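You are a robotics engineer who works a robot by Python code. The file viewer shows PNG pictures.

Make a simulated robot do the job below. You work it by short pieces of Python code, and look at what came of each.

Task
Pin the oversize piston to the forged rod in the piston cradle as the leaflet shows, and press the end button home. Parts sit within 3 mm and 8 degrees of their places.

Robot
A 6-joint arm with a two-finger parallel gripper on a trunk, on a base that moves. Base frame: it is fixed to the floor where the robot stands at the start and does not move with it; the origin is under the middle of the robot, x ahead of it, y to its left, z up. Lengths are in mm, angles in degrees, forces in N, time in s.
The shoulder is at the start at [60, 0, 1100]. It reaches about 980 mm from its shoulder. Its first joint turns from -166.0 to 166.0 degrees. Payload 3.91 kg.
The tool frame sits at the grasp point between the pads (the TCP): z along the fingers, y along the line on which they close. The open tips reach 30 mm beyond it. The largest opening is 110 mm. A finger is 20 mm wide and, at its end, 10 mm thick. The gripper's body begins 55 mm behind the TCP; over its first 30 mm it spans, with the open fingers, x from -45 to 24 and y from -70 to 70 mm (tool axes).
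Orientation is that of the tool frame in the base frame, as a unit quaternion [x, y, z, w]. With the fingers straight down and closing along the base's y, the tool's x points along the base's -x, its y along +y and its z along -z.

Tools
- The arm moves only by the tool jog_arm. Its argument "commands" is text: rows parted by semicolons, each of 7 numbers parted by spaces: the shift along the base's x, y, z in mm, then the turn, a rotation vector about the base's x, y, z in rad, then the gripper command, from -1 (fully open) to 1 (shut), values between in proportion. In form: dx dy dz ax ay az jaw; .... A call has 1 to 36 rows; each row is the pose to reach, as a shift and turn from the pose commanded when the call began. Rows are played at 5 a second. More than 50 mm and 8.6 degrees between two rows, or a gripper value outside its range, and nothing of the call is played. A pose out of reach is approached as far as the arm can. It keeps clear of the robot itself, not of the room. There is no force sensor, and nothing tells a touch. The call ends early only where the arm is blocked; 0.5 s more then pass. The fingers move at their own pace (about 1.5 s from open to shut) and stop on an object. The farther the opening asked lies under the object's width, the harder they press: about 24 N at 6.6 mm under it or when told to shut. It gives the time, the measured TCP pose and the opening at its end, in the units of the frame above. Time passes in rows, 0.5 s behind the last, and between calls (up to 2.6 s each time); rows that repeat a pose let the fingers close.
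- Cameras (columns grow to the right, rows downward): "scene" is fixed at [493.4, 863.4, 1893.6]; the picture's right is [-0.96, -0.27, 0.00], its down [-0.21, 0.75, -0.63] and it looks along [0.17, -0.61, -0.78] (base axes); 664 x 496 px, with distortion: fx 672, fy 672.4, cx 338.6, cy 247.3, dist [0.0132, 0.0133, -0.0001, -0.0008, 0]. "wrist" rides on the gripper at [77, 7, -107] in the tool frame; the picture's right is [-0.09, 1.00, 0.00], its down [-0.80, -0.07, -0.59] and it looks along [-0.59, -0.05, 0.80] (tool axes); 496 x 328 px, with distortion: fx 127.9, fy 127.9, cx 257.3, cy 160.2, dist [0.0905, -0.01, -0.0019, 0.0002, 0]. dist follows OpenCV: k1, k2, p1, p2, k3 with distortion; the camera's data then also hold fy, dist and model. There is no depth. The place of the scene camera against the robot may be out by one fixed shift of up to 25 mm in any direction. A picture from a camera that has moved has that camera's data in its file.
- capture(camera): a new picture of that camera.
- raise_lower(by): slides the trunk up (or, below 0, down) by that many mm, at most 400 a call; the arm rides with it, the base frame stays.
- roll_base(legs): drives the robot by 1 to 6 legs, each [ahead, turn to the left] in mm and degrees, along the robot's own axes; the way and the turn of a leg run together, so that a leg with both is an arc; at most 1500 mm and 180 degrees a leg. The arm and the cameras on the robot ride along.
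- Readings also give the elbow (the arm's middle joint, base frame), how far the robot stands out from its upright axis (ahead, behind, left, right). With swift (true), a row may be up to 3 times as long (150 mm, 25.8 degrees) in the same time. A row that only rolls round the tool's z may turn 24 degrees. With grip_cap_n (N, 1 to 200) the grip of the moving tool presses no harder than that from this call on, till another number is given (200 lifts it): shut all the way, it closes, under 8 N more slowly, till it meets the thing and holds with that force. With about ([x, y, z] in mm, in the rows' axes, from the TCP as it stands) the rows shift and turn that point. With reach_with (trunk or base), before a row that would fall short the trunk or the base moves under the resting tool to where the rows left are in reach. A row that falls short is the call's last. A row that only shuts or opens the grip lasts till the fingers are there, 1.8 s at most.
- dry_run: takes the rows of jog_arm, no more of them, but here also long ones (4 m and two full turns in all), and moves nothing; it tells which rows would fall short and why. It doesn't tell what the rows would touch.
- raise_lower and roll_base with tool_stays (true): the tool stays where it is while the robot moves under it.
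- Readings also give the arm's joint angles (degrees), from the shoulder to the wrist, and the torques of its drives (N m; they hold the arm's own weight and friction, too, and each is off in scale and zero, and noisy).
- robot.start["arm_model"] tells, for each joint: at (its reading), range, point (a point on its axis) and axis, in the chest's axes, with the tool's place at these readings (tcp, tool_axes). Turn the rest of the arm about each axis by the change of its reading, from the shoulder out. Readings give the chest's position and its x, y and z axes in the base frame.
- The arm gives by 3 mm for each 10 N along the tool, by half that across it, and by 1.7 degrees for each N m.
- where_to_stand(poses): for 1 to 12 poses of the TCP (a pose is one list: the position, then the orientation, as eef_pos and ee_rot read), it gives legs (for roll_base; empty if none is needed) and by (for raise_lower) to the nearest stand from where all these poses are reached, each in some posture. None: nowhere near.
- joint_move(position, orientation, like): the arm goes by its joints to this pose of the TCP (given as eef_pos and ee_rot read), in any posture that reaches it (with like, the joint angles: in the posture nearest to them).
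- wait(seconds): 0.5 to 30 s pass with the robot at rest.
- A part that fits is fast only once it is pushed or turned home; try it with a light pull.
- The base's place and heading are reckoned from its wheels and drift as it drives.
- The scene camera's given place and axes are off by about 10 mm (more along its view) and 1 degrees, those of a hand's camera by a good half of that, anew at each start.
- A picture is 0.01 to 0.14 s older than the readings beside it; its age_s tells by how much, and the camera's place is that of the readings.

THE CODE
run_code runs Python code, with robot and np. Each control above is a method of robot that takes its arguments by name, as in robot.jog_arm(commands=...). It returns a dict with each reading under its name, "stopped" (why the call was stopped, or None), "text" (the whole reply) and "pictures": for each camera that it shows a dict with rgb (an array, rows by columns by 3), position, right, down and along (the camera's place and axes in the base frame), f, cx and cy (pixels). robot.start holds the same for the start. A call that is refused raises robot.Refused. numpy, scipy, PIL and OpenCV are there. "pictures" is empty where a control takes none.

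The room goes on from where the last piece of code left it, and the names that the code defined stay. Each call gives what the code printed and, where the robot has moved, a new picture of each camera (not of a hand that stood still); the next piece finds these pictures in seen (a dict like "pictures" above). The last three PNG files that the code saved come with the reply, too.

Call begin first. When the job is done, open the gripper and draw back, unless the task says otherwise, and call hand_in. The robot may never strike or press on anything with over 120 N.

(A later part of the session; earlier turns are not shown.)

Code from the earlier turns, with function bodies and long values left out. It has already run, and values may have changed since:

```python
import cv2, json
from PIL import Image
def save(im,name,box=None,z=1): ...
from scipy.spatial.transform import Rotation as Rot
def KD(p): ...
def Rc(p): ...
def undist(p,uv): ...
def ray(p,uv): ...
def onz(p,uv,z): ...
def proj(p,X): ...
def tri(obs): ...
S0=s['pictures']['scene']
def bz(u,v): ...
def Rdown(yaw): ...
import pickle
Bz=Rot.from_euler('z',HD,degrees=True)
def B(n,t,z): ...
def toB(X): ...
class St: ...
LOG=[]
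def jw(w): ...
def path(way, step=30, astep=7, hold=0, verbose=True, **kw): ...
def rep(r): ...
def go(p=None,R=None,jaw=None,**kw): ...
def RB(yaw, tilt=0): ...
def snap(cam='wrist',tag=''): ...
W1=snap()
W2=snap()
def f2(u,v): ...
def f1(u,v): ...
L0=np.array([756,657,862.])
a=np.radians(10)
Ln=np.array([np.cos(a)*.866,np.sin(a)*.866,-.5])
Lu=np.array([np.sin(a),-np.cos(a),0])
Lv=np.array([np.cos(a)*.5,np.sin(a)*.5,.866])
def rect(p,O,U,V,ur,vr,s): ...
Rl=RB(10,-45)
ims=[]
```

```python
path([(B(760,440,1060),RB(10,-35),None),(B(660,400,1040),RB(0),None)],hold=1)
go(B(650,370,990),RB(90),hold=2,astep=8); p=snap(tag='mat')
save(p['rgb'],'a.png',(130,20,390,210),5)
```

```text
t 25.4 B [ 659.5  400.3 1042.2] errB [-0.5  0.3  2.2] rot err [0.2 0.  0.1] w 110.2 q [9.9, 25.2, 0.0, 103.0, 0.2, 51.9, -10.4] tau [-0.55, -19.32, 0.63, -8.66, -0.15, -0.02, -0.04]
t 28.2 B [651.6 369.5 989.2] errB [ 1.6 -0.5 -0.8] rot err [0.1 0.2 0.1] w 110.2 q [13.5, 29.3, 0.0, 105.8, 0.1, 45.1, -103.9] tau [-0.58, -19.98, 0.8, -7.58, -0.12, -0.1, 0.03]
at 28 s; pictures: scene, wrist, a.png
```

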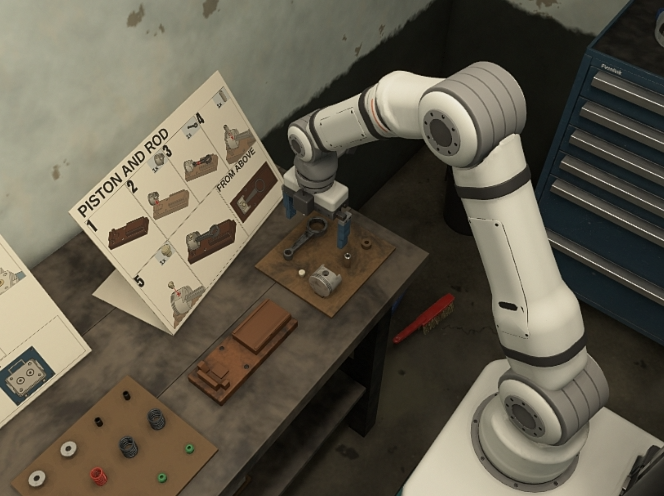

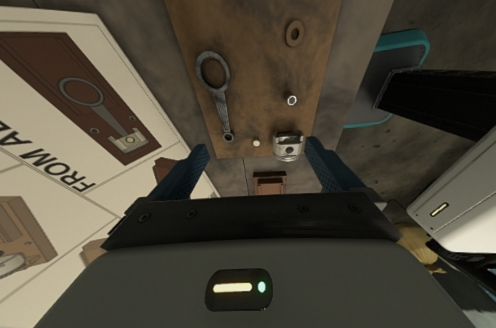

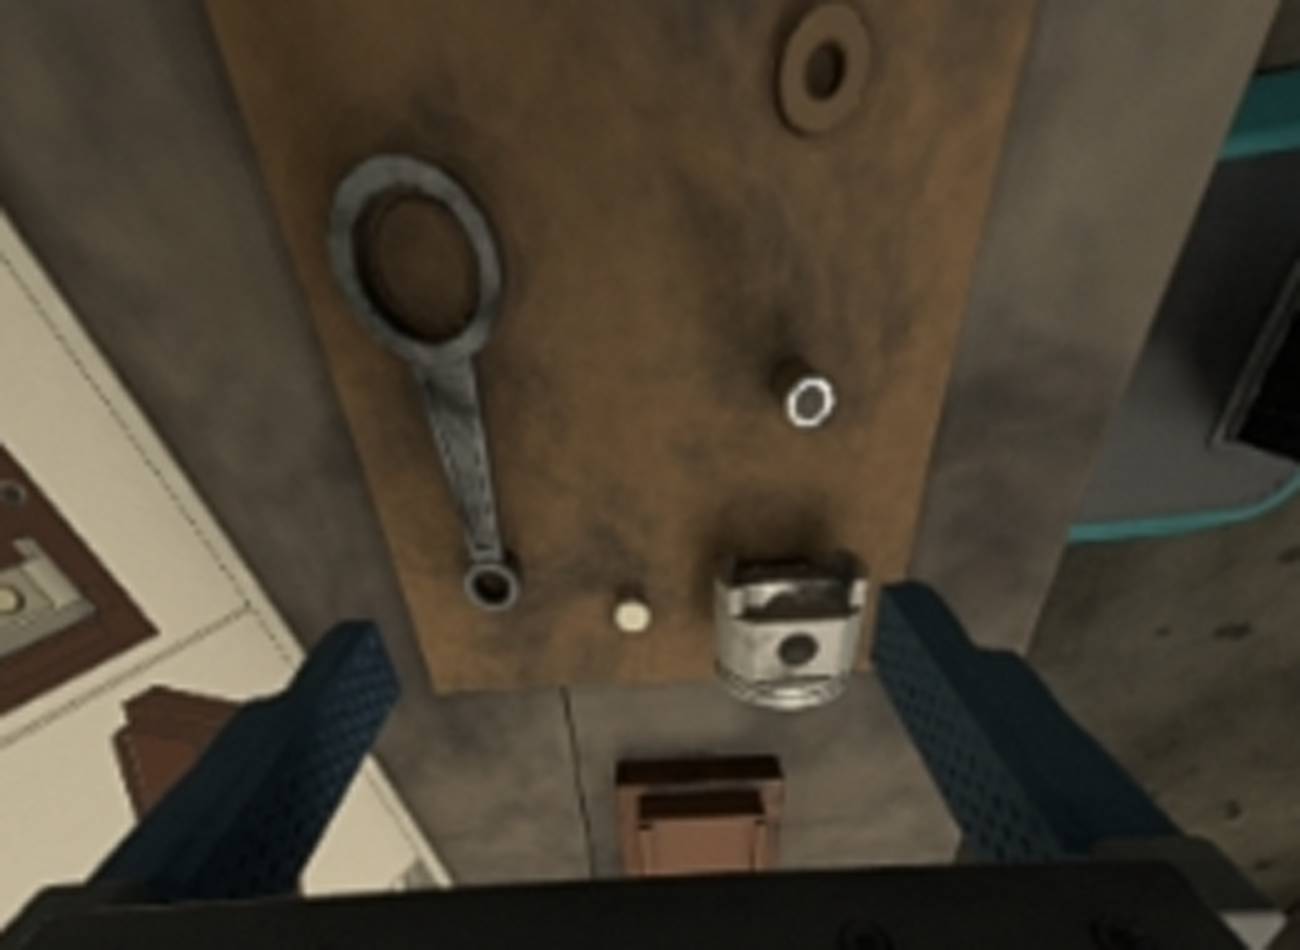

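```python
views=[(620,420,960,90),(665,450,960,90),(715,400,960,90),(640,370,1020,60),(650,400,965,30),(680,400,960,0),(650,340,960,0),(660,330,1020,-30),(650,350,965,-60),(640,340,960,-90),(700,330,960,-90)]
for n,t,z,y in views:
    go(B(n,t,z),RB(y),hold=3,astep=8); p=snap(tag='mat')
def sheet(idx,name,box=(110,0,400,205),z=2,cols=3):
    ims=[]
    for i in idx:
        im=cv2.resize(LOG[i]['rgb'][box[1]:box[3],box[0]:box[2]],None,fx=z,fy=z,interpolation=cv2.INTER_CUBIC).copy()
        cv2.putText(im,str(i),(5,25),0,.8,(255,255,0),2);ims.append(im)
    while len(ims)%cols: ims.append(ims[0]*0)
    Image.fromarray(np.vstack([np.hstack(ims[k:k+cols]) for k in range(0,len(ims),cols)])).save(name)
N=len(LOG);sheet(range(N-11,N-5),'a.png');sheet(range(N-5,N),'b.png')
```

```text
t 29.5 B [620.1 417.8 961. ] errB [ 0.1 -2.2  1. ] rot err [-0.   0.2 -0.1] w 110.2 q [8.6, 27.8, 0.0, 114.5, 0.0, 37.9, -98.8] tau [-0.05, -18.29, 0.71, -6.99, -0.03, -0.02, -0.06]
t 30.7 B [667.2 450.7 960.1] errB [2.2 0.7 0.1] rot err [ 0.1  0.2 -0.1] w 110.2 q [4.3, 32.3, 0.0, 106.2, 0.1, 41.7, -94.6] tau [-0.26, -21.14, 0.66, -7.39, -0.09, -0.05, -0.04]
t 32.0 B [717.2 399.8 959.9] errB [ 2.2 -0.2 -0.1] rot err [ 0.1  0.2 -0.1] w 110.2 q [9.0, 38.6, 0.0, 94.4, 0.1, 47.2, -99.3] tau [-0.74, -23.87, 0.75, -7.35, -0.2, -0.2, 0.03]
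t 33.6 B [ 639.8  370.8 1020.3] errB [-0.2  0.8  0.3] rot err [ 0.3 -0.   0. ] w 110.2 q [13.8, 25.4, 0.0, 106.7, 0.4, 48.0, -74.3] tau [-0.18, -18.7, 0.76, -7.76, -0.19, -0.13, -0.02]
t 35.1 B [652.5 400.  965.4] errB [ 2.5 -0.   0.4] rot err [ 0.2  0.1 -0. ] w 110.2 q [10.2, 31.0, 0.0, 107.8, 0.3, 41.3, -40.7] tau [0.04, -20.73, 0.75, -7.04, -0.07, -0.06, -0.04]
t 36.6 B [679.1 399.5 960.1] errB [-0.9 -0.5  0.1] rot err [ 0.2  0.2 -0.1] w 110.2 q [9.8, 34.5, 0.0, 102.3, 0.3, 43.4, -10.3] tau [-0.09, -21.93, 0.72, -7.22, -0.09, -0.17, -0.05]
t 37.9 B [650.7 340.7 960.8] errB [0.7 0.7 0.8] rot err [0.3 0.2 0.1] w 110.2 q [16.6, 32.7, 0.0, 105.3, 0.3, 42.1, -17.3] tau [-0.91, -20.79, 0.87, -7.52, -0.18, -0.08, 0.03]
t 39.4 B [ 660.5  330.6 1020. ] errB [0.5 0.6 0. ] rot err [ 0.1 -0.1  0.2] w 110.2 q [17.4, 28.9, 0.0, 100.6, 0.2, 50.4, 12.2] tau [-0.13, -20.08, 0.73, -7.72, -0.06, -0.19, -0.03]
t 40.9 B [650.6 352.2 964.9] errB [ 0.6  2.2 -0.1] rot err [-0.1  0.   0.3] w 110.2 q [15.3, 31.9, 0.0, 106.0, 0.1, 42.2, 44.2] tau [-0.33, -21.12, 0.72, -7.39, -0.02, -0.08, -0.04]
t 42.4 B [640.7 341.  961.2] errB [0.7 1.  1.2] rot err [ 0.1  0.1 -0. ] w 110.2 q [16.9, 31.6, 0.0, 107.6, 0.1, 40.8, 72.7] tau [-0.43, -20.2, 0.69, -7.32, -0.12, -0.07, -0.04]
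t 43.7 B [700.3 330.9 960.7] errB [0.3 0.9 0.7] rot err [0.1 0.1 0.1] w 110.2 q [16.1, 38.2, 0.0, 94.9, 0.1, 46.9, 73.5] tau [-0.24, -23.7, 0.84, -7.53, -0.07, -0.2, -0.02]
at 44 s; pictures: scene, wrist, a.png, b.png
```

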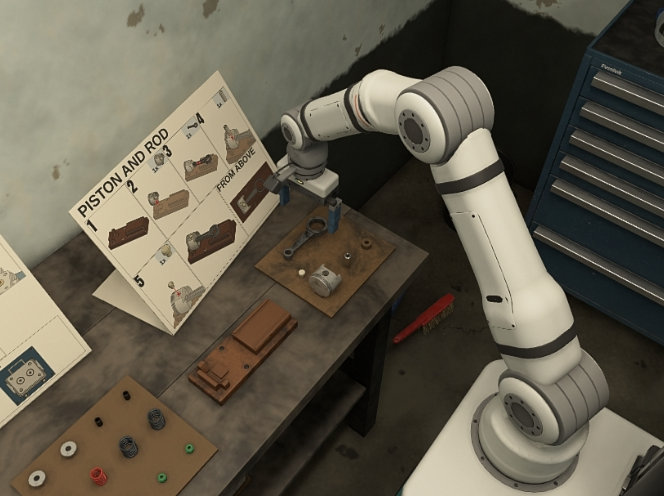

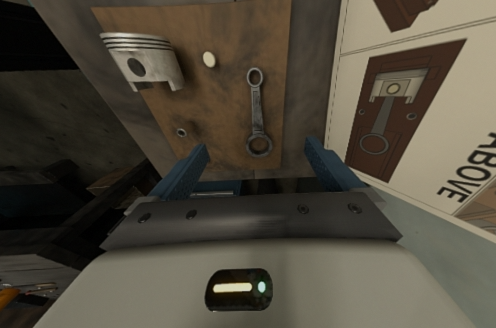

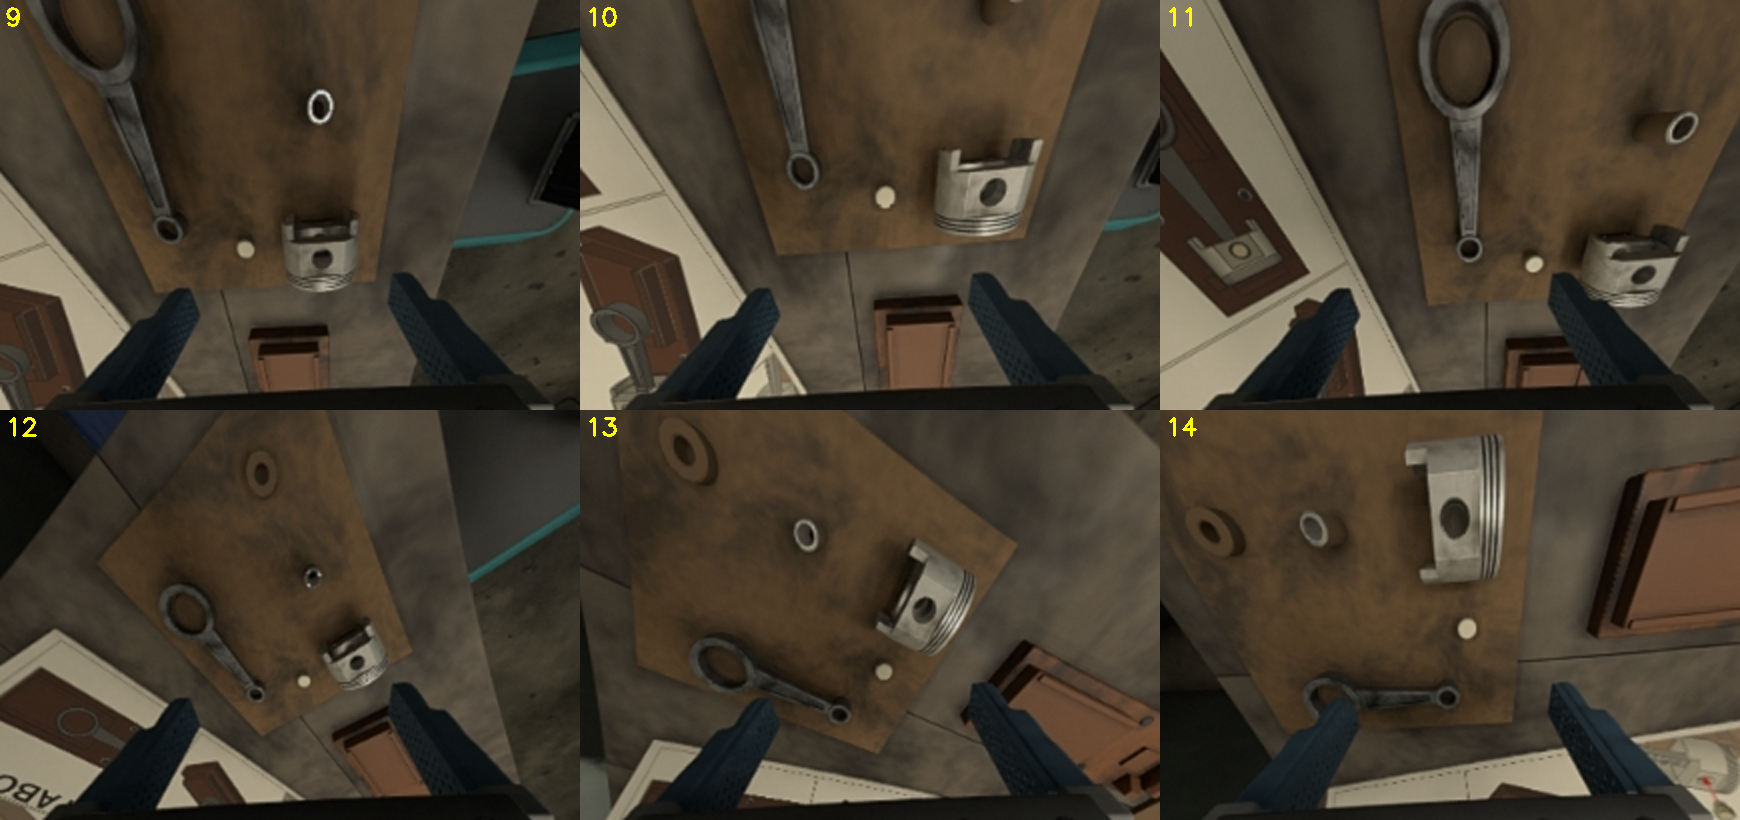

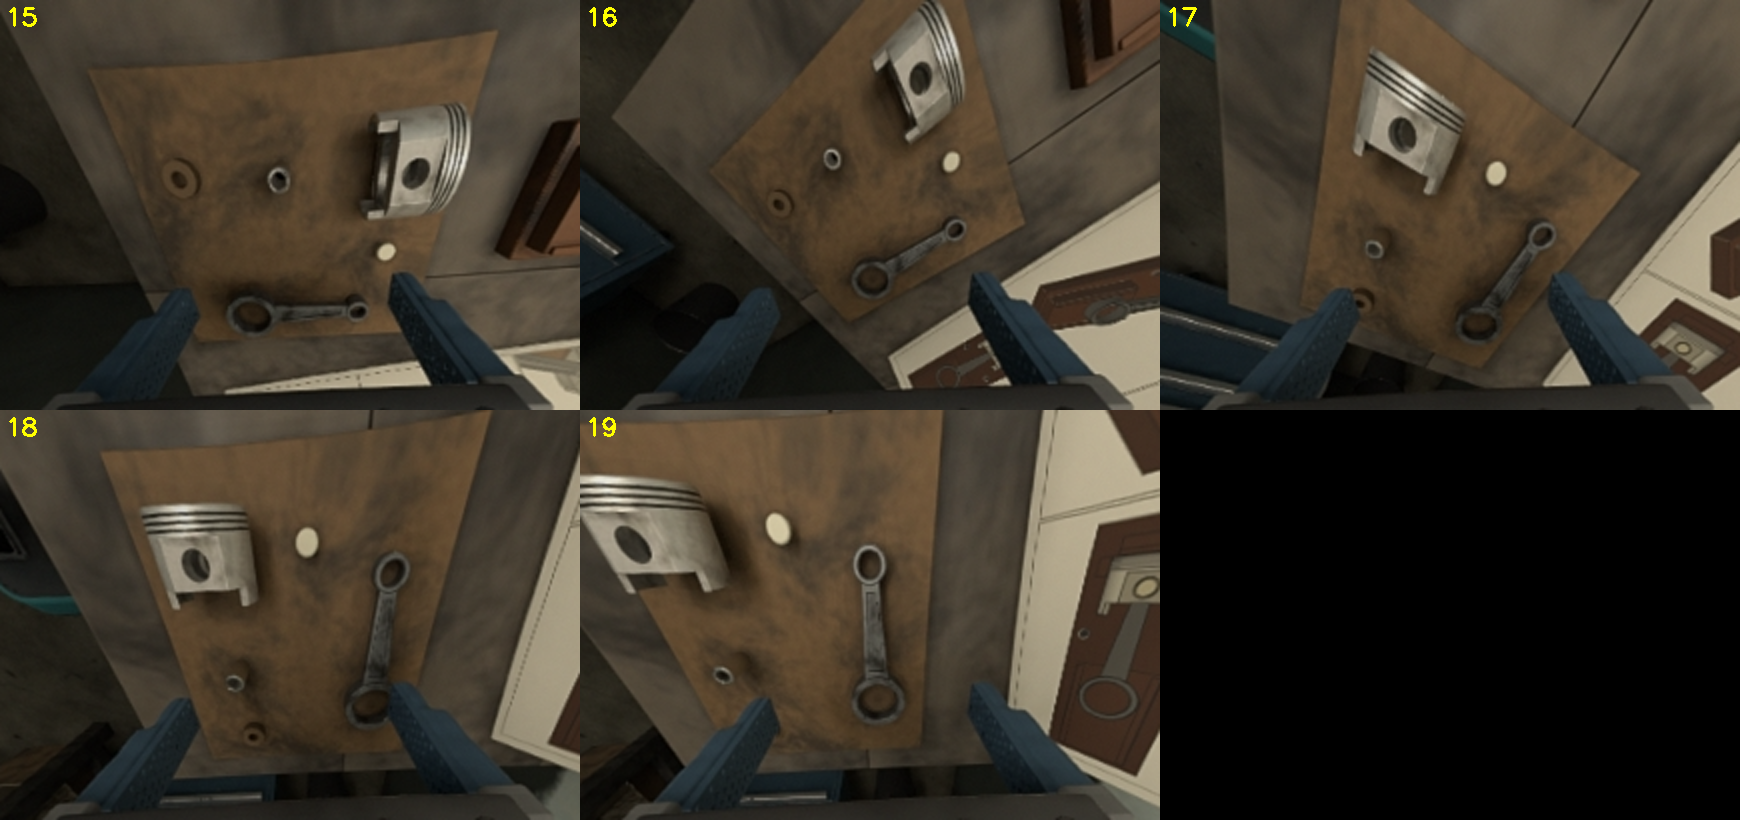

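```python
views=[(640,480,965,-90),(640,560,945,-90),(640,620,935,-90),(640,630,1000,-45),(660,660,935,0),(665,570,940,0),(630,650,990,45),(640,700,935,90),(640,660,935,90),(640,600,940,90),(640,540,960,90)]
for n,t,z,y in views:
    go(B(n,t,z),RB(y),hold=3,astep=8); p=snap(tag='cradle')
N=len(LOG);sheet(range(N-11,N-5),'a.png');sheet(range(N-5,N),'b.png')
pickle.dump(LOG,open('log.pkl','wb'))
```

```text
t 45.6 B [641.7 479.2 966.5] errB [ 1.7 -0.8  1.5] rot err [0.  0.  0.1] w 110.2 q [1.3, 28.8, 0.0, 111.4, 0.1, 39.8, 88.3] tau [0.13, -18.88, 0.76, -7.32, -0.01, -0.05, -0.03]
t 46.9 B [642.1 562.2 945.4] errB [2.1 2.2 0.4] rot err [0.  0.  0.1] w 110.2 q [-8.4, 31.5, 0.0, 110.9, 0.1, 37.5, 98.0] tau [0.05, -20.21, 0.84, -6.9, -0.02, -0.11, -0.04]
t 48.2 B [642.6 621.1 934.3] errB [ 2.6  1.1 -0.7] rot err [0.  0.  0.1] w 110.2 q [-14.9, 33.8, 0.0, 108.9, 0.1, 37.3, 104.5] tau [0.34, -20.6, 0.93, -7.08, -0.04, -0.14, -0.05]
t 50.1 B [ 642.1  629.1 1001.2] errB [ 2.1 -0.9  1.2] rot err [ 0.2 -0.2  0.1] w 110.2 q [-15.9, 27.4, 0.0, 106.8, 0.1, 45.5, 60.4] tau [-0.16, -19.0, 0.67, -7.59, -0.06, -0.11, 0.06]
t 52.0 B [662.  660.3 934.1] errB [ 2.   0.3 -0.9] rot err [-0.   0.2 -0.1] w 110.2 q [-18.4, 36.9, 0.0, 102.7, 0.1, 40.6, 18.2] tau [-0.43, -22.47, 0.7, -6.79, -0.08, -0.17, 0.03]
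t 53.6 B [666.2 569.6 939.5] errB [ 1.2 -0.4 -0.5] rot err [-0.   0.2 -0.2] w 110.2 q [-8.8, 34.7, 0.0, 106.0, 0.0, 39.6, 8.6] tau [-0.07, -20.82, 0.71, -7.21, -0.17, -0.14, 0.0]
t 55.5 B [631.3 650.9 990.2] errB [1.3 0.9 0.2] rot err [ 0.   0.2 -0.1] w 110.2 q [-18.5, 28.2, 0.0, 107.7, 0.1, 44.2, -26.9] tau [0.11, -19.09, 0.76, -7.74, -0.06, -0.11, 0.03]
t 57.4 B [641.2 701.1 935.9] errB [1.2 1.1 0.9] rot err [-0.1  0.1  0.1] w 110.2 q [-23.3, 36.2, 0.0, 103.8, -0.1, 39.9, -67.1] tau [-0.15, -22.29, 0.77, -6.72, -0.04, -0.17, 0.04]
t 58.5 B [640.1 660.1 936.8] errB [0.1 0.1 1.8] rot err [0.  0.  0.1] w 110.2 q [-19.2, 34.6, 0.0, 107.0, 0.0, 38.5, -71.1] tau [-0.68, -20.63, 0.97, -7.18, -0.2, -0.02, 0.04]
t 59.8 B [640.3 600.2 941.7] errB [0.3 0.2 1.7] rot err [0.  0.  0.1] w 110.2 q [-12.7, 32.6, 0.0, 109.8, 0.0, 37.6, -77.6] tau [-0.7, -20.12, 0.84, -7.05, -0.2, -0.05, 0.05]
t 61.1 B [643.8 538.8 963.4] errB [ 3.8 -1.2  3.4] rot err [0.  0.  0.1] w 110.2 q [-5.7, 29.4, 0.0, 110.8, 0.0, 39.8, -84.5] tau [-1.01, -19.0, 0.73, -7.22, -0.21, -0.12, 0.05]
at 61 s; pictures: scene, wrist, a.png, b.png
```

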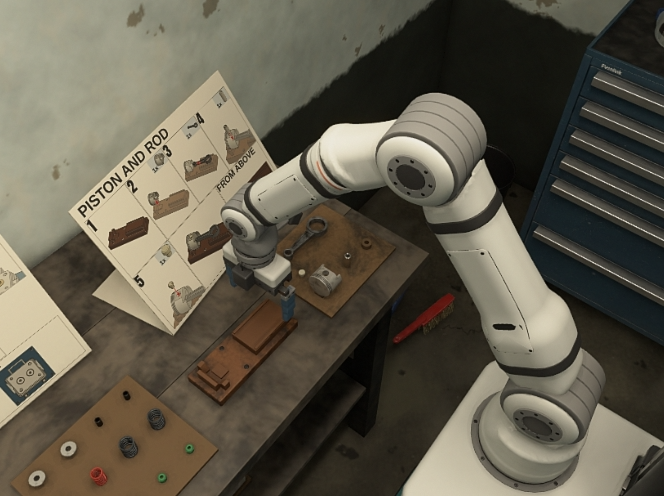

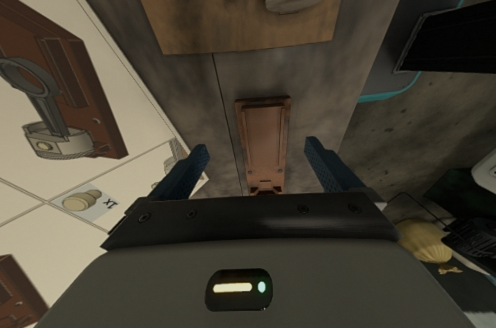

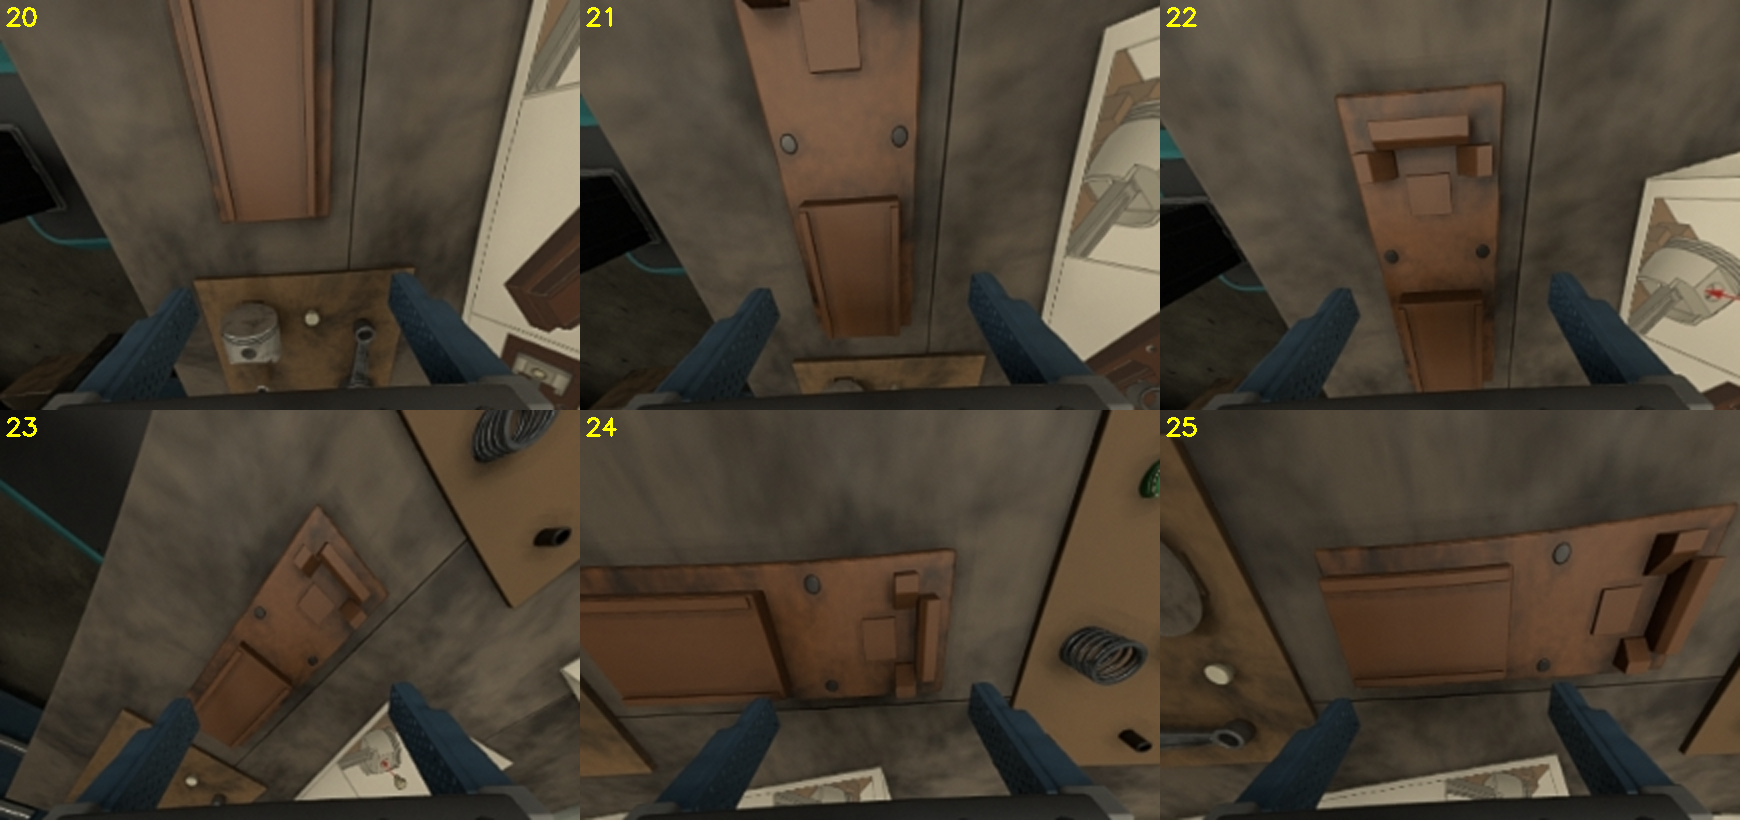

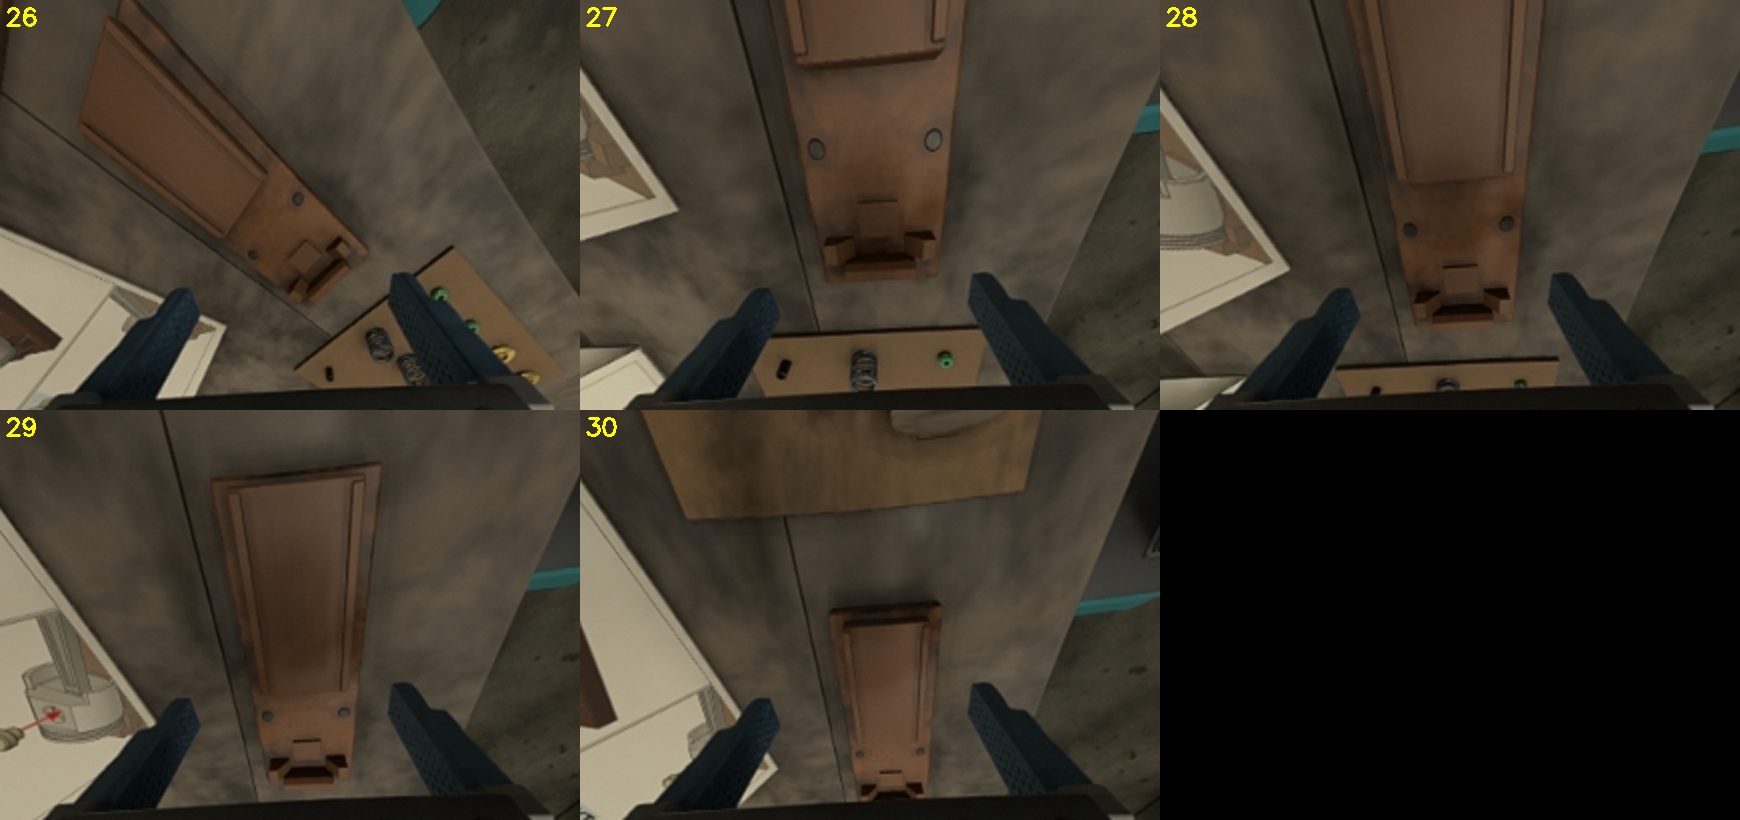

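```python
from scipy.optimize import least_squares
raw={9:dict(btn=(246,249),pin=(320,106),bore=(323,259),small=(168,229),A=(155,293),B=(375,279)),
10:dict(btn=(885,197),bore=(993,192),small=(802,171),A=(777,255),B=(1025,237)),
11:dict(btn=(1534,264),pin=(1683,127),bore=(1645,274),small=(1469,248),A=(1427,304)),
12:dict(btn=(304,681),pin=(312,577),bore=(357,662),small=(256,694),A=(262,736),B=(411,651),C=(98,564),ring=(261,474)),
13:dict(btn=(884,672),pin=(806,535),bore=(924,609),small=(840,714),A=(879,753),B=(1018,545),C=(638,664),ring=(684,451)),
14:dict(btn=(1467,628),pin=(1313,528),bore=(1455,518),small=(1447,697),A=(1512,722),ring=(1211,531)),
15:dict(btn=(386,252),pin=(279,179),bore=(417,173),small=(357,311),B=(497,31),D=(89,70),ring=(179,179),C=(199,341)),
16:dict(btn=(952,161),pin=(832,159),bore=(920,78),small=(955,230),A=(1025,222),D=(709,172),C=(850,321),ring=(779,203)),
17:dict(btn=(1496,173),pin=(1374,249),bore=(1403,133),small=(1542,236),A=(1639,174),D=(1301,303)),
18:dict(btn=(307,542),pin=(234,683),bore=(196,565),small=(392,571),B=(102,453),ring=(253,736)),
19:dict(btn=(778,528),pin=(722,675),bore=(633,545),small=(870,564),C=(920,745)),
20:dict(btn=(312,319),bore=(249,353),small=(365,332),B=(195,281),A=(415,269)),
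21:dict(S1=(789,144),S2=(899,136),B=(794,362),A=(985,356)),
22:dict(S1=(1392,257),S2=(1483,251),K1=(1337,97),K2=(1504,85)),
23:dict(S1=(260,612),S2=(313,661),K1=(318,507),K2=(388,596),btn=(191,781)),
24:dict(S1=(812,584),S2=(832,686),K1=(954,550)),
25:dict(S1=(1562,552),S2=(1543,665),K1=(1737,504),btn=(1217,674)),
26:dict(S1=(298,199),S2=(253,255),K1=(368,251)),
27:dict(S1=(933,139),S2=(816,149),K1=(938,276),K2=(825,283)),
28:dict(S1=(1506,223),S2=(1410,230)),29:dict(S1=(344,712),S2=(267,716)),
30:dict(S1=(919,751),S2=(860,754),A=(686,519),B=(1024,490))}
OBS=[(i,k,np.array([110+(u%580+.5)/2-.5,(v%410+.5)/2-.5])) for i,d in raw.items() for k,(u,v) in d.items()]
# nominal hand-eye
for i in (9,15,20,30):
    p=LOG[i];Rt=Rot.from_quat(p['q']);print(Rt.inv().apply(p['position']-p['eef']).round(2),(Rt.inv()*Rot.from_matrix(Rc(p))).as_rotvec().round(4).tolist())
ps=[LOG[i] for i in range(8,31)]
HE0=(np.mean([Rot.from_quat(p['q']).inv().apply(p['position']-p['eef']) for p in ps],0),Rot.concatenate([Rot.from_quat(p['q']).inv()*Rot.from_matrix(Rc(p)) for p in ps]).mean())
KK,DD=KD(LOG[9])
def pj(Xc,dk=None):
    x=Xc[...,0]/Xc[...,2];y=Xc[...,1]/Xc[...,2];r2=x*x+y*y;k1,k2,p1,p2,k3=DD
    f,cx,cy=KK[0,0],KK[0,2],KK[1,2]
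    if dk is not None: f+=dk[0];cx+=dk[1];cy+=dk[2];k1=k1+dk[3];k2=k2+dk[4]
    d=1+k1*r2+k2*r2*r2
    return np.stack([f*(x*d+2*p1*x*y+p2*(r2+2*x*x))+cx,f*(y*d+p1*(r2+2*y*y)+2*p2*x*y)+cy],-1)
names=sorted({k for _,k,_ in OBS});vs=sorted(raw)
X0=np.array([toB(tri([(LOG[i],uv) for i,kk,uv in OBS if kk==k])[0]) for k in names])
def toolpose(p,a=.5):
    return toB(a*p['eef']+(1-a)*p['cmd'][0]),Bz.inv()*Rot.from_quat(p['q'])
def res(x,a):
    ht=HE0[0]+x[:3];hR=HE0[1]*Rot.from_rotvec(x[3:6]);X=x[6:6+3*len(names)].reshape(-1,3);dv=x[6+3*len(names):].reshape(-1,6)
    out=[]
    for j,i in enumerate(vs):
        t,R=toolpose(LOG[i],a);t=t+dv[j,:3];R=Rot.from_rotvec(dv[j,3:])*R
        c=t+R.apply(ht);Rm=(R*hR).as_matrix()
        ob=[(names.index(k),uv) for ii,k,uv in OBS if ii==i]
        out.append(((pj((X[[o[0] for o in ob]]-c)@Rm)-np.array([o[1] for o in ob]))/.4).ravel())
    out+=[(dv[:,:3]/.8).ravel(),(dv[:,3:]/np.radians(.1)).ravel(),x[:3]/5,x[3:6]/np.radians(.7)]
    return np.concatenate(out)
for a in (0,.5,1):
    x0=np.r_[np.zeros(6),X0.ravel(),np.zeros(6*len(vs))]
    so=least_squares(res,x0,args=(a,),loss='soft_l1',x_scale='jac')
    print(a,so.cost,so.x[:3],np.degrees(so.x[3:6]).round(2).tolist(),so.x[6+3*len(names):].reshape(-1,6)[:,:3].std(0))
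    if a==.5: sol=so.x
for k,X in zip(names,sol[6:6+3*len(names)].reshape(-1,3)): print(k,X)
```

```text
[  75.5    7.8 -107.7] [-0.4839, -0.5269, 1.5969]
[  79.5    6.6 -107.3] [-0.4818, -0.5262, 1.596]
[  78.6    6.3 -107.6] [-0.4815, -0.5254, 1.5969]
[  75.9    8.6 -108.5] [-0.4822, -0.5258, 1.5977]
0 67.5112947102373 [-0.9  2.7  0.1] [-0.07, 0.01, -0.59] [0.9 0.8 0.8]
0.5 54.22067933954873 [-1.2  2.8 -0.1] [-0.06, -0.05, -0.5] [0.5 0.5 0.6]
1 51.92907580365721 [-1.4  2.9 -0.1] [-0.06, -0.11, -0.42] [0.5 0.4 0.5]
A [743.7 450.2 866.3]
B [549.9 453.2 864.9]
C [740.  236.8 865.4]
D [546.6 239.2 864.7]
K1 [595.3 709.  876.3]
K2 [673.  707.3 879.3]
S1 [602.8 632.9 877.9]
S2 [663.  631.9 878.1]
bore [598.3 408.2 915.5]
btn [653.9 412.3 877.7]
pin [597.2 338.  898.5]
ring [596.  272.9 876.6]
small [704.2 393.5 881.3]
at 61 s; pictures: none, as the robot has not moved
```

```python
HE=(HE0[0]+sol[:3],HE0[1]*Rot.from_rotvec(sol[3:6]))
dv=sol[6+3*len(names):].reshape(-1,6)
CAM={}
for j,i in enumerate(vs):
    p=LOG[i];t,R=toolpose(p);t=t+dv[j,:3];R=Rot.from_rotvec(dv[j,3:])*R
    CAM[i]=(t+R.apply(HE[0]),(R*HE[1]).as_matrix())
    tc=toB(p['position'])-R.apply([77,7,-107])
    print(i,'fit-cmd',t-toB(p['cmd'][0]),'eef-cmd',toB(p['eef']-p['cmd'][0]),'camread-cmd',tc-toB(p['cmd'][0]))
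DK=np.zeros(5)
def P(cam,X): return pj((np.asarray(X,float)-cam[0])@cam[1],DK)
def ortho(i,z,nr,tr,s,cam=None,img=None):
    cam=cam or CAM[i]; img=LOG[i]['rgb'] if img is None else img
    ns=np.arange(nr[1],nr[0],-1/s);ts=np.arange(tr[1],tr[0],-1/s)
    tt,nn=np.meshgrid(ts,ns);X=np.stack([nn,tt,np.full_like(nn,z)],-1)
    m=P(cam,X).astype(np.float32)
    return cv2.remap(img,m[...,0],m[...,1],cv2.INTER_CUBIC)
def gain(im,g=1.6): return np.clip(im.astype(float)*g,0,255).astype(np.uint8)
Image.fromarray(gain(np.vstack([np.hstack([ortho(i,865,(520,780),(220,480),2) for i in r_]) for r_ in [(9,13,14),(15,17,18)]]))).save('a.png')
Image.fromarray(gain(np.vstack([np.hstack([ortho(i,878,(540,730),(490,750),2) for i in r_]) for r_ in [(21,22,24),(25,27,28)]]))).save('b.png')
```

```text
9 fit-cmd [-0.7 -0.8  0.6] eef-cmd [ 0.1 -2.2  1. ] camread-cmd [-0.6 -0.6  1.8]
10 fit-cmd [ 1.4  0.9 -0.1] eef-cmd [2.2 0.7 0.1] camread-cmd [0.9 1.3 0.5]
11 fit-cmd [ 2.2 -0.2 -1.3] eef-cmd [ 2.2 -0.2 -0.1] camread-cmd [2.2 0.1 0.1]
12 fit-cmd [-0.9  0.6  0.2] eef-cmd [-0.2  0.8  0.3] camread-cmd [-0.3 -0.3  0.1]
13 fit-cmd [ 1.4  0.3 -0.9] eef-cmd [ 2.5 -0.   0.4] camread-cmd [ 1.4  0.5 -0.1]
14 fit-cmd [-0.3 -0.8 -0.4] eef-cmd [-0.9 -0.5  0.1] camread-cmd [-1.3  0.1 -0.4]
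15 fit-cmd [0.2 0.3 0.4] eef-cmd [0.7 0.7 0.8] camread-cmd [-1.8  0.4  1.1]
16 fit-cmd [0.6 0.1 0.3] eef-cmd [0.5 0.6 0. ] camread-cmd [-0.7  0.4  1.1]
17 fit-cmd [0.5 2.8 0.8] eef-cmd [ 0.6  2.2 -0.1] camread-cmd [-1.3  4.2  0.2]
18 fit-cmd [-0.9  0.4  1. ] eef-cmd [0.7 1.  1.2] camread-cmd [-2.7  1.9  0.4]
19 fit-cmd [0.1 0.5 0.2] eef-cmd [0.3 0.9 0.7] camread-cmd [-0.8  1.5 -0.1]
20 fit-cmd [ 0.8 -0.7  1.7] eef-cmd [ 1.7 -0.8  1.5] camread-cmd [1.  0.8 2.1]
21 fit-cmd [1.8 1.9 0.5] eef-cmd [2.1 2.2 0.4] camread-cmd [0.1 4.3 1.4]
22 fit-cmd [ 1.3  0.4 -0.6] eef-cmd [ 2.6  1.1 -0.7] camread-cmd [ 1.1  1.5 -0.4]
23 fit-cmd [ 0.6 -0.7  0.9] eef-cmd [ 2.1 -0.9  1.2] camread-cmd [0.1 0.1 0.8]
24 fit-cmd [ 1.1  0.3 -0.5] eef-cmd [ 2.   0.3 -0.9] camread-cmd [-0.5 -0.6 -0.5]
25 fit-cmd [ 1.1 -0.6 -0.7] eef-cmd [ 1.2 -0.4 -0.5] camread-cmd [ 0.6  0.2 -0.3]
26 fit-cmd [0.7 0.7 0.5] eef-cmd [1.3 0.9 0.2] camread-cmd [-0.1  1.9 -0.4]
27 fit-cmd [ 0.2  0.4 -0.7] eef-cmd [1.2 1.1 0.9] camread-cmd [ 0.7  0.7 -0. ]
28 fit-cmd [-0.8 -0.1  1. ] eef-cmd [0.1 0.1 1.8] camread-cmd [0.4 0.3 1.4]
29 fit-cmd [ 0.5 -0.2  0.6] eef-cmd [0.3 0.2 1.7] camread-cmd [ 0.6 -0.4  1.7]
30 fit-cmd [ 2.1 -1.3  2.7] eef-cmd [ 3.8 -1.2  3.4] camread-cmd [ 2.3 -0.1  4.9]
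at 61 s; pictures: a.png, b.png
```

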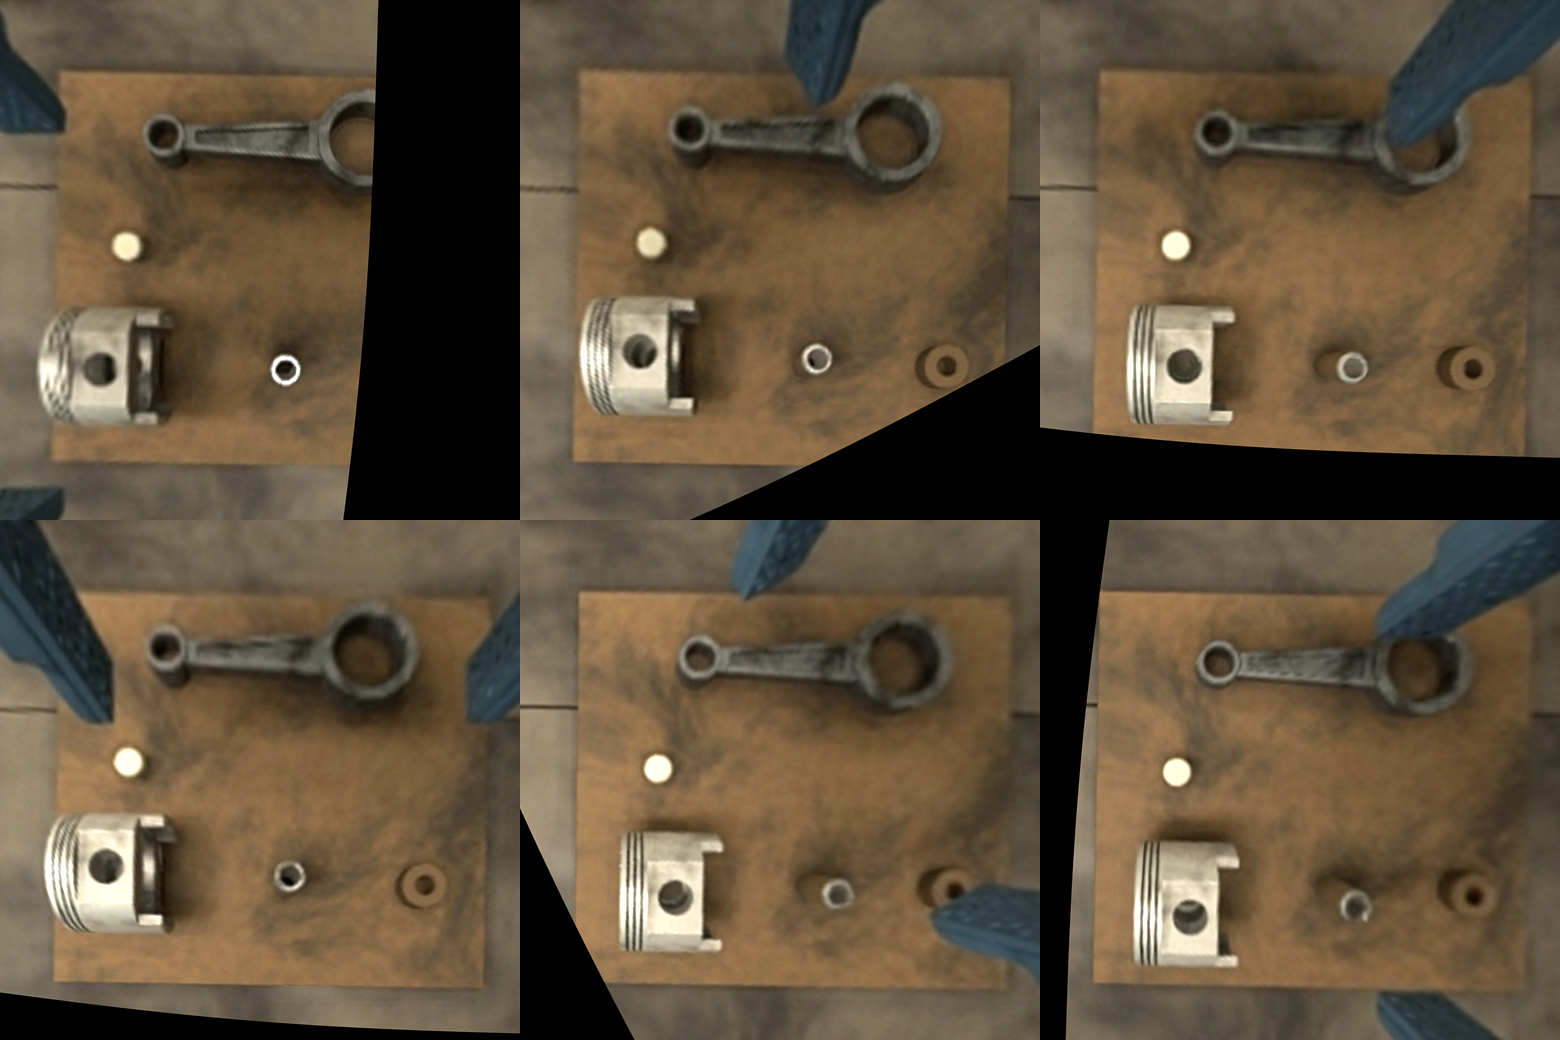

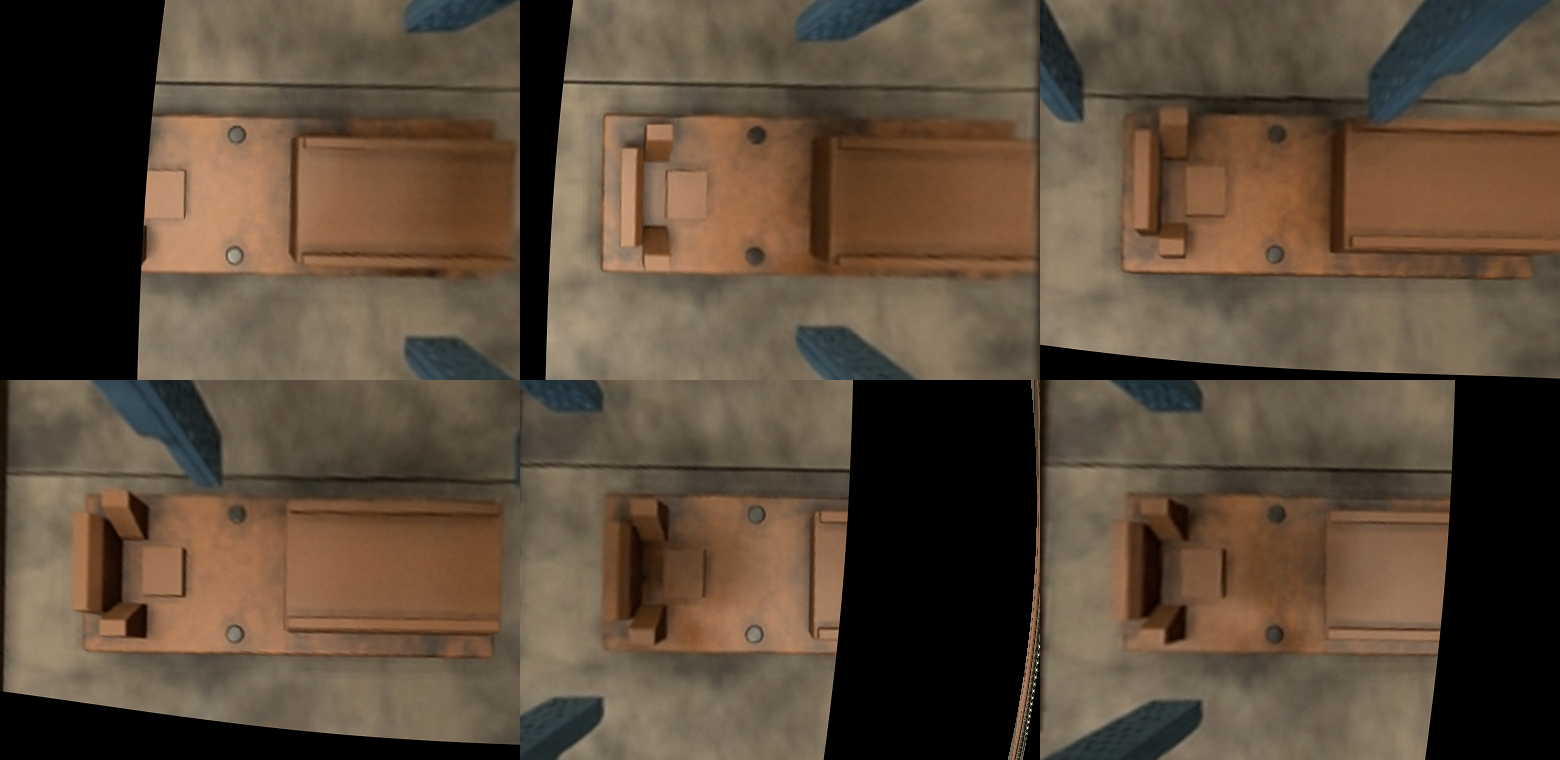

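```python
from scipy.sparse import lil_matrix
GM=np.ones((328,496),np.uint8)
cv2.fillPoly(GM,[np.array([(0,327),(90,245),(125,195),(150,180),(172,158),(196,139),(212,140),(214,165),(197,193),(318,188),(301,160),(301,132),(320,131),(343,152),(360,170),(385,188),(410,235),(495,300),(495,327)])],0)
GM[:3]=0;GM[:,:3]=0;GM[:,-3:]=0
def gray(i):
    p=LOG[i]
    if 'g' not in p: p['g']=np.log(p['rgb'].astype(np.float32).mean(2)+8)
    return p['g']
def patch(i,X,r,s=1.,cam=None,mask=None):
    cam=cam or CAM[i]
    a=np.arange(-r,r+1e-6,s);nn,tt=np.meshgrid(a,a,indexing='ij')
    W=np.stack([X[0]+nn,X[1]+tt,np.full_like(nn,X[2])],-1)
    if ((W-cam[0])@cam[1])[...,2].min()<20: return None
    m=P(cam,W).astype(np.float32)
    if m[...,0].min()<3 or m[...,0].max()>492 or m[...,1].min()<3 or m[...,1].max()>320: return None
    mk=LOG[i].get('mask',GM) if mask is None else mask
    if cv2.remap(mk,m[...,0],m[...,1],cv2.INTER_NEAREST).min()==0: return None
    J=np.array([m[-1,len(a)//2]-m[0,len(a)//2],m[len(a)//2,-1]-m[len(a)//2,0]])/(2*r)
    return cv2.remap(gray(i),m[...,0],m[...,1],cv2.INTER_CUBIC),np.linalg.svd(J)[1][1]
def bp(a): return cv2.GaussianBlur(a,(0,0),1.0)-cv2.GaussianBlur(a,(0,0),4.)
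def match(ref,img,k):
    c=cv2.matchTemplate(img,ref,cv2.TM_CCOEFF_NORMED);y,x=np.unravel_index(c.argmax(),c.shape)
    if y in(0,c.shape[0]-1) or x in (0,c.shape[1]-1): return None
    g=np.array([c[y+1,x]-c[y-1,x],c[y,x+1]-c[y,x-1]])/2
    h=(c[y+1,x+1]+c[y-1,x-1]-c[y+1,x-1]-c[y-1,x+1])/4
    H=np.array([[c[y+1,x]+c[y-1,x]-2*c[y,x],h],[h,c[y,x+1]+c[y,x-1]-2*c[y,x]]])
    ev=np.linalg.eigvalsh(-H)
    if ev[0]<0.02: return None
    d=-np.linalg.solve(H,g)
    if np.abs(d).max()>1: return None
    return np.array([y-k,x-k])+d,c[y,x]
ZT,ZM,ZC=862.,865.3,877.5
def cand():
    C=[]
    for n in np.arange(505,790,11.):
        for t in np.arange(225,770,11.):
            if 558<n<732 and 248<t<442:
                if 560<n<640 and 372<t<450: continue
                if n>672 and 265<t<415: continue
                if np.hypot(n-597,t-338)<25 or np.hypot(n-596,t-273)<24 or np.hypot(n-654,t-412)<22: continue
                C.append((n,t,ZM,1))
            elif 536<n<754 and 226<t<464: continue
            elif 578<n<690 and 488<t<725: continue
            elif t<745 and n<755+(657-t)*.17-12 and t>232: C.append((n,t,ZT,0))
    for n in (608,620,633,646,658):
        for t in (622,633,644): C.append((n,t,ZC,2))
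    return np.array(C)
def tracks(C,vs,r=9,k=3,th=.8):
    T=[]
    for c in C:
        ps={i:patch(i,c[:3],r+k+3) for i in vs};ps={i:v for i,v in ps.items() if v is not None and v[1]>.42}
        if len(ps)<3: continue
        ref=max(ps,key=lambda i:min(ps[i][1],1.0));R_=bp(ps[ref][0])[k+3:-k-3,k+3:-k-3]
        ob=[(ref,P(CAM[ref],c[:3]))]
        for i in ps:
            if i==ref: continue
            m=match(R_,bp(ps[i][0])[3:-3,3:-3],k)
            if m and m[1]>th: ob.append((i,P(CAM[i],c[:3]+np.r_[m[0],0])))
        if len(ob)>=3: T.append((c,ob,R_))
    return T
import time;t0=time.time()
T=tracks(cand(),vs);print(len(T),sum(len(t[1]) for t in T),time.time()-t0)
print({i:sum(1 for t in T for o in t[1] if o[0]==i) for i in vs})
def BA(T,vs,free_k=False):
    nv=len(vs);vi={i:j for j,i in enumerate(vs)}
    oi=np.array([vi[o[0]] for t in T for o in t[1]]);op=np.array([k for k,t in enumerate(T) for o in t[1]]);uv=np.array([o[1] for t in T for o in t[1]])
    C=np.array([t[0] for t in T]);cl=C[:,3].astype(int)
    mo=[(vi[i],names.index(k),u) for i,k,u in OBS];mi=np.array([m[0] for m in mo]);mp=np.array([m[1] for m in mo]);mu=np.array([m[2] for m in mo])
    t0=np.array([toB(LOG[i]['eef']) for i in vs]);R0=Rot.concatenate([Bz.inv()*Rot.from_quat(LOG[i]['q']) for i in vs])
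    o1=16;o2=o1+6*nv;o3=o2+2*len(T)
    def unpack(x):
        d=x[o1:o2].reshape(-1,6);R=Rot.from_rotvec(d[:,3:]/100)*R0;t=t0+d[:,:3]
        he=(HE0[0]+x[:3],HE0[1]*Rot.from_rotvec(x[3:6]/100))
        c=t+R.apply(he[0]);Rm=(R*he[1]).as_matrix()
        xy=C[:,:2]+x[o2:o3].reshape(-1,2);z=np.array([ZT,ZM,ZC])[cl]+x[6:9][cl]+(x[9]*(xy[:,0]-640)+x[10]*(xy[:,1]-500))/100
        return d,he,c,Rm,np.c_[xy,z],X0+x[o3:].reshape(-1,3),x[11:16]*[1,1,1,.01,.01]
    def f(x):
        d,he,c,Rm,X,XM,dk=unpack(x)
        e=(pj(np.einsum('ij,ijk->ik',X[op]-c[oi],Rm[oi]),dk)-uv)/.25
        e2=(pj(np.einsum('ij,ijk->ik',XM[mp]-c[mi],Rm[mi]),dk)-mu)/.5
        return np.r_[e.ravel(),e2.ravel(),(d/[.55,.55,.55,.15,.15,.15]).ravel(),x[:16]/np.r_[5,5,5,1.2,1.2,1.2,5,5,5,.3,.3,np.ones(5)*(1 if free_k else .001)]]
    nx=o3+3*len(names);m=len(f(np.zeros(nx)));S=lil_matrix((m,nx),dtype=int);row=0
    for a,b in zip(oi,op):
        S[row:row+2,:16]=1;S[row:row+2,o1+6*a:o1+6*a+6]=1;S[row:row+2,o2+2*b:o2+2*b+2]=1;row+=2
    for a,b in zip(mi,mp):
        S[row:row+2,:16]=1;S[row:row+2,o1+6*a:o1+6*a+6]=1;S[row:row+2,o3+3*b:o3+3*b+3]=1;row+=2
    for a in range(6*nv): S[row+a,o1+a]=1
    row+=6*nv
    for a in range(16): S[row+a,a]=1
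    from scipy.optimize._numdiff import approx_derivative,group_columns
    import scipy.sparse as sp, scipy.sparse.linalg as spl
    S=S.tocsr();gr=group_columns(S);x=np.zeros(nx);x[:3]=HE[0]-HE0[0];x[3:6]=(HE0[1].inv()*HE[1]).as_rotvec()*100
    nob=2*len(oi)+2*len(mi)
    for it in range(15):
        e=f(x);J=approx_derivative(f,x,method='2-point',abs_step=1e-5,sparsity=(S,gr))
        w=np.ones(m);w[:nob]=1/(1+(e[:nob]/2)**2) if it>2 else 1
        H=(J.T@sp.diags(w)@J).tocsc();dx=-spl.spsolve(H+1e-6*sp.eye(nx),J.T@(w*e));x+=dx
    e=f(x);cov=np.linalg.inv(H.toarray()+1e-6*np.eye(nx))
    print('med px',np.median(np.abs(e[:2*len(oi)]))*.25,'manual',np.median(np.abs(e[2*len(oi):nob]))*.5)
    print('x',x[:16].round(2).tolist());print('sd',np.sqrt(np.diag(cov))[:16].round(2).tolist())
    u=unpack(x);print('dv sd',u[0].std(0).round(2).tolist())
    return x,u
x,u=BA(T,vs);x2,u2=BA(T,vs,True)
```

```text
397 2103 6.375135898590088
{9: 88, 10: 89, 11: 100, 12: 112, 13: 106, 14: 91, 15: 92, 16: 134, 17: 127, 18: 116, 19: 100, 20: 82, 21: 97, 22: 65, 23: 91, 24: 71, 25: 99, 26: 130, 27: 83, 28: 78, 29: 83, 30: 69}
med px 0.07154925588889682 manual 0.20426305941792577
x [-1.74, 3.21, -0.46, 0.07, -0.25, -0.77, -3.3, 1.18, 1.59, -0.12, -0.3, 0.0, -0.0, -0.0, -0.0, -0.0]
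sd [0.18, 0.16, 2.51, 0.06, 0.07, 0.09, 2.5, 2.5, 2.5, 0.07, 0.09, 0.0, 0.0, 0.0, 0.0, 0.0]
dv sd [0.52, 0.43, 0.63, 0.05, 0.07, 0.14]
med px 0.06762934217973537 manual 0.21138705054090678
x [-1.58, 2.72, -0.28, 0.27, -0.24, -0.75, -3.11, 1.52, 1.49, 0.0, -0.01, 0.03, -0.33, -0.47, 0.14, -0.05]
sd [0.33, 0.18, 2.52, 0.15, 0.07, 0.09, 2.5, 2.5, 2.5, 0.07, 0.09, 0.24, 0.05, 0.17, 0.09, 0.03]
dv sd [0.5, 0.44, 0.59, 0.04, 0.06, 0.11]
at 61 s; pictures: none, as the robot has not moved
```

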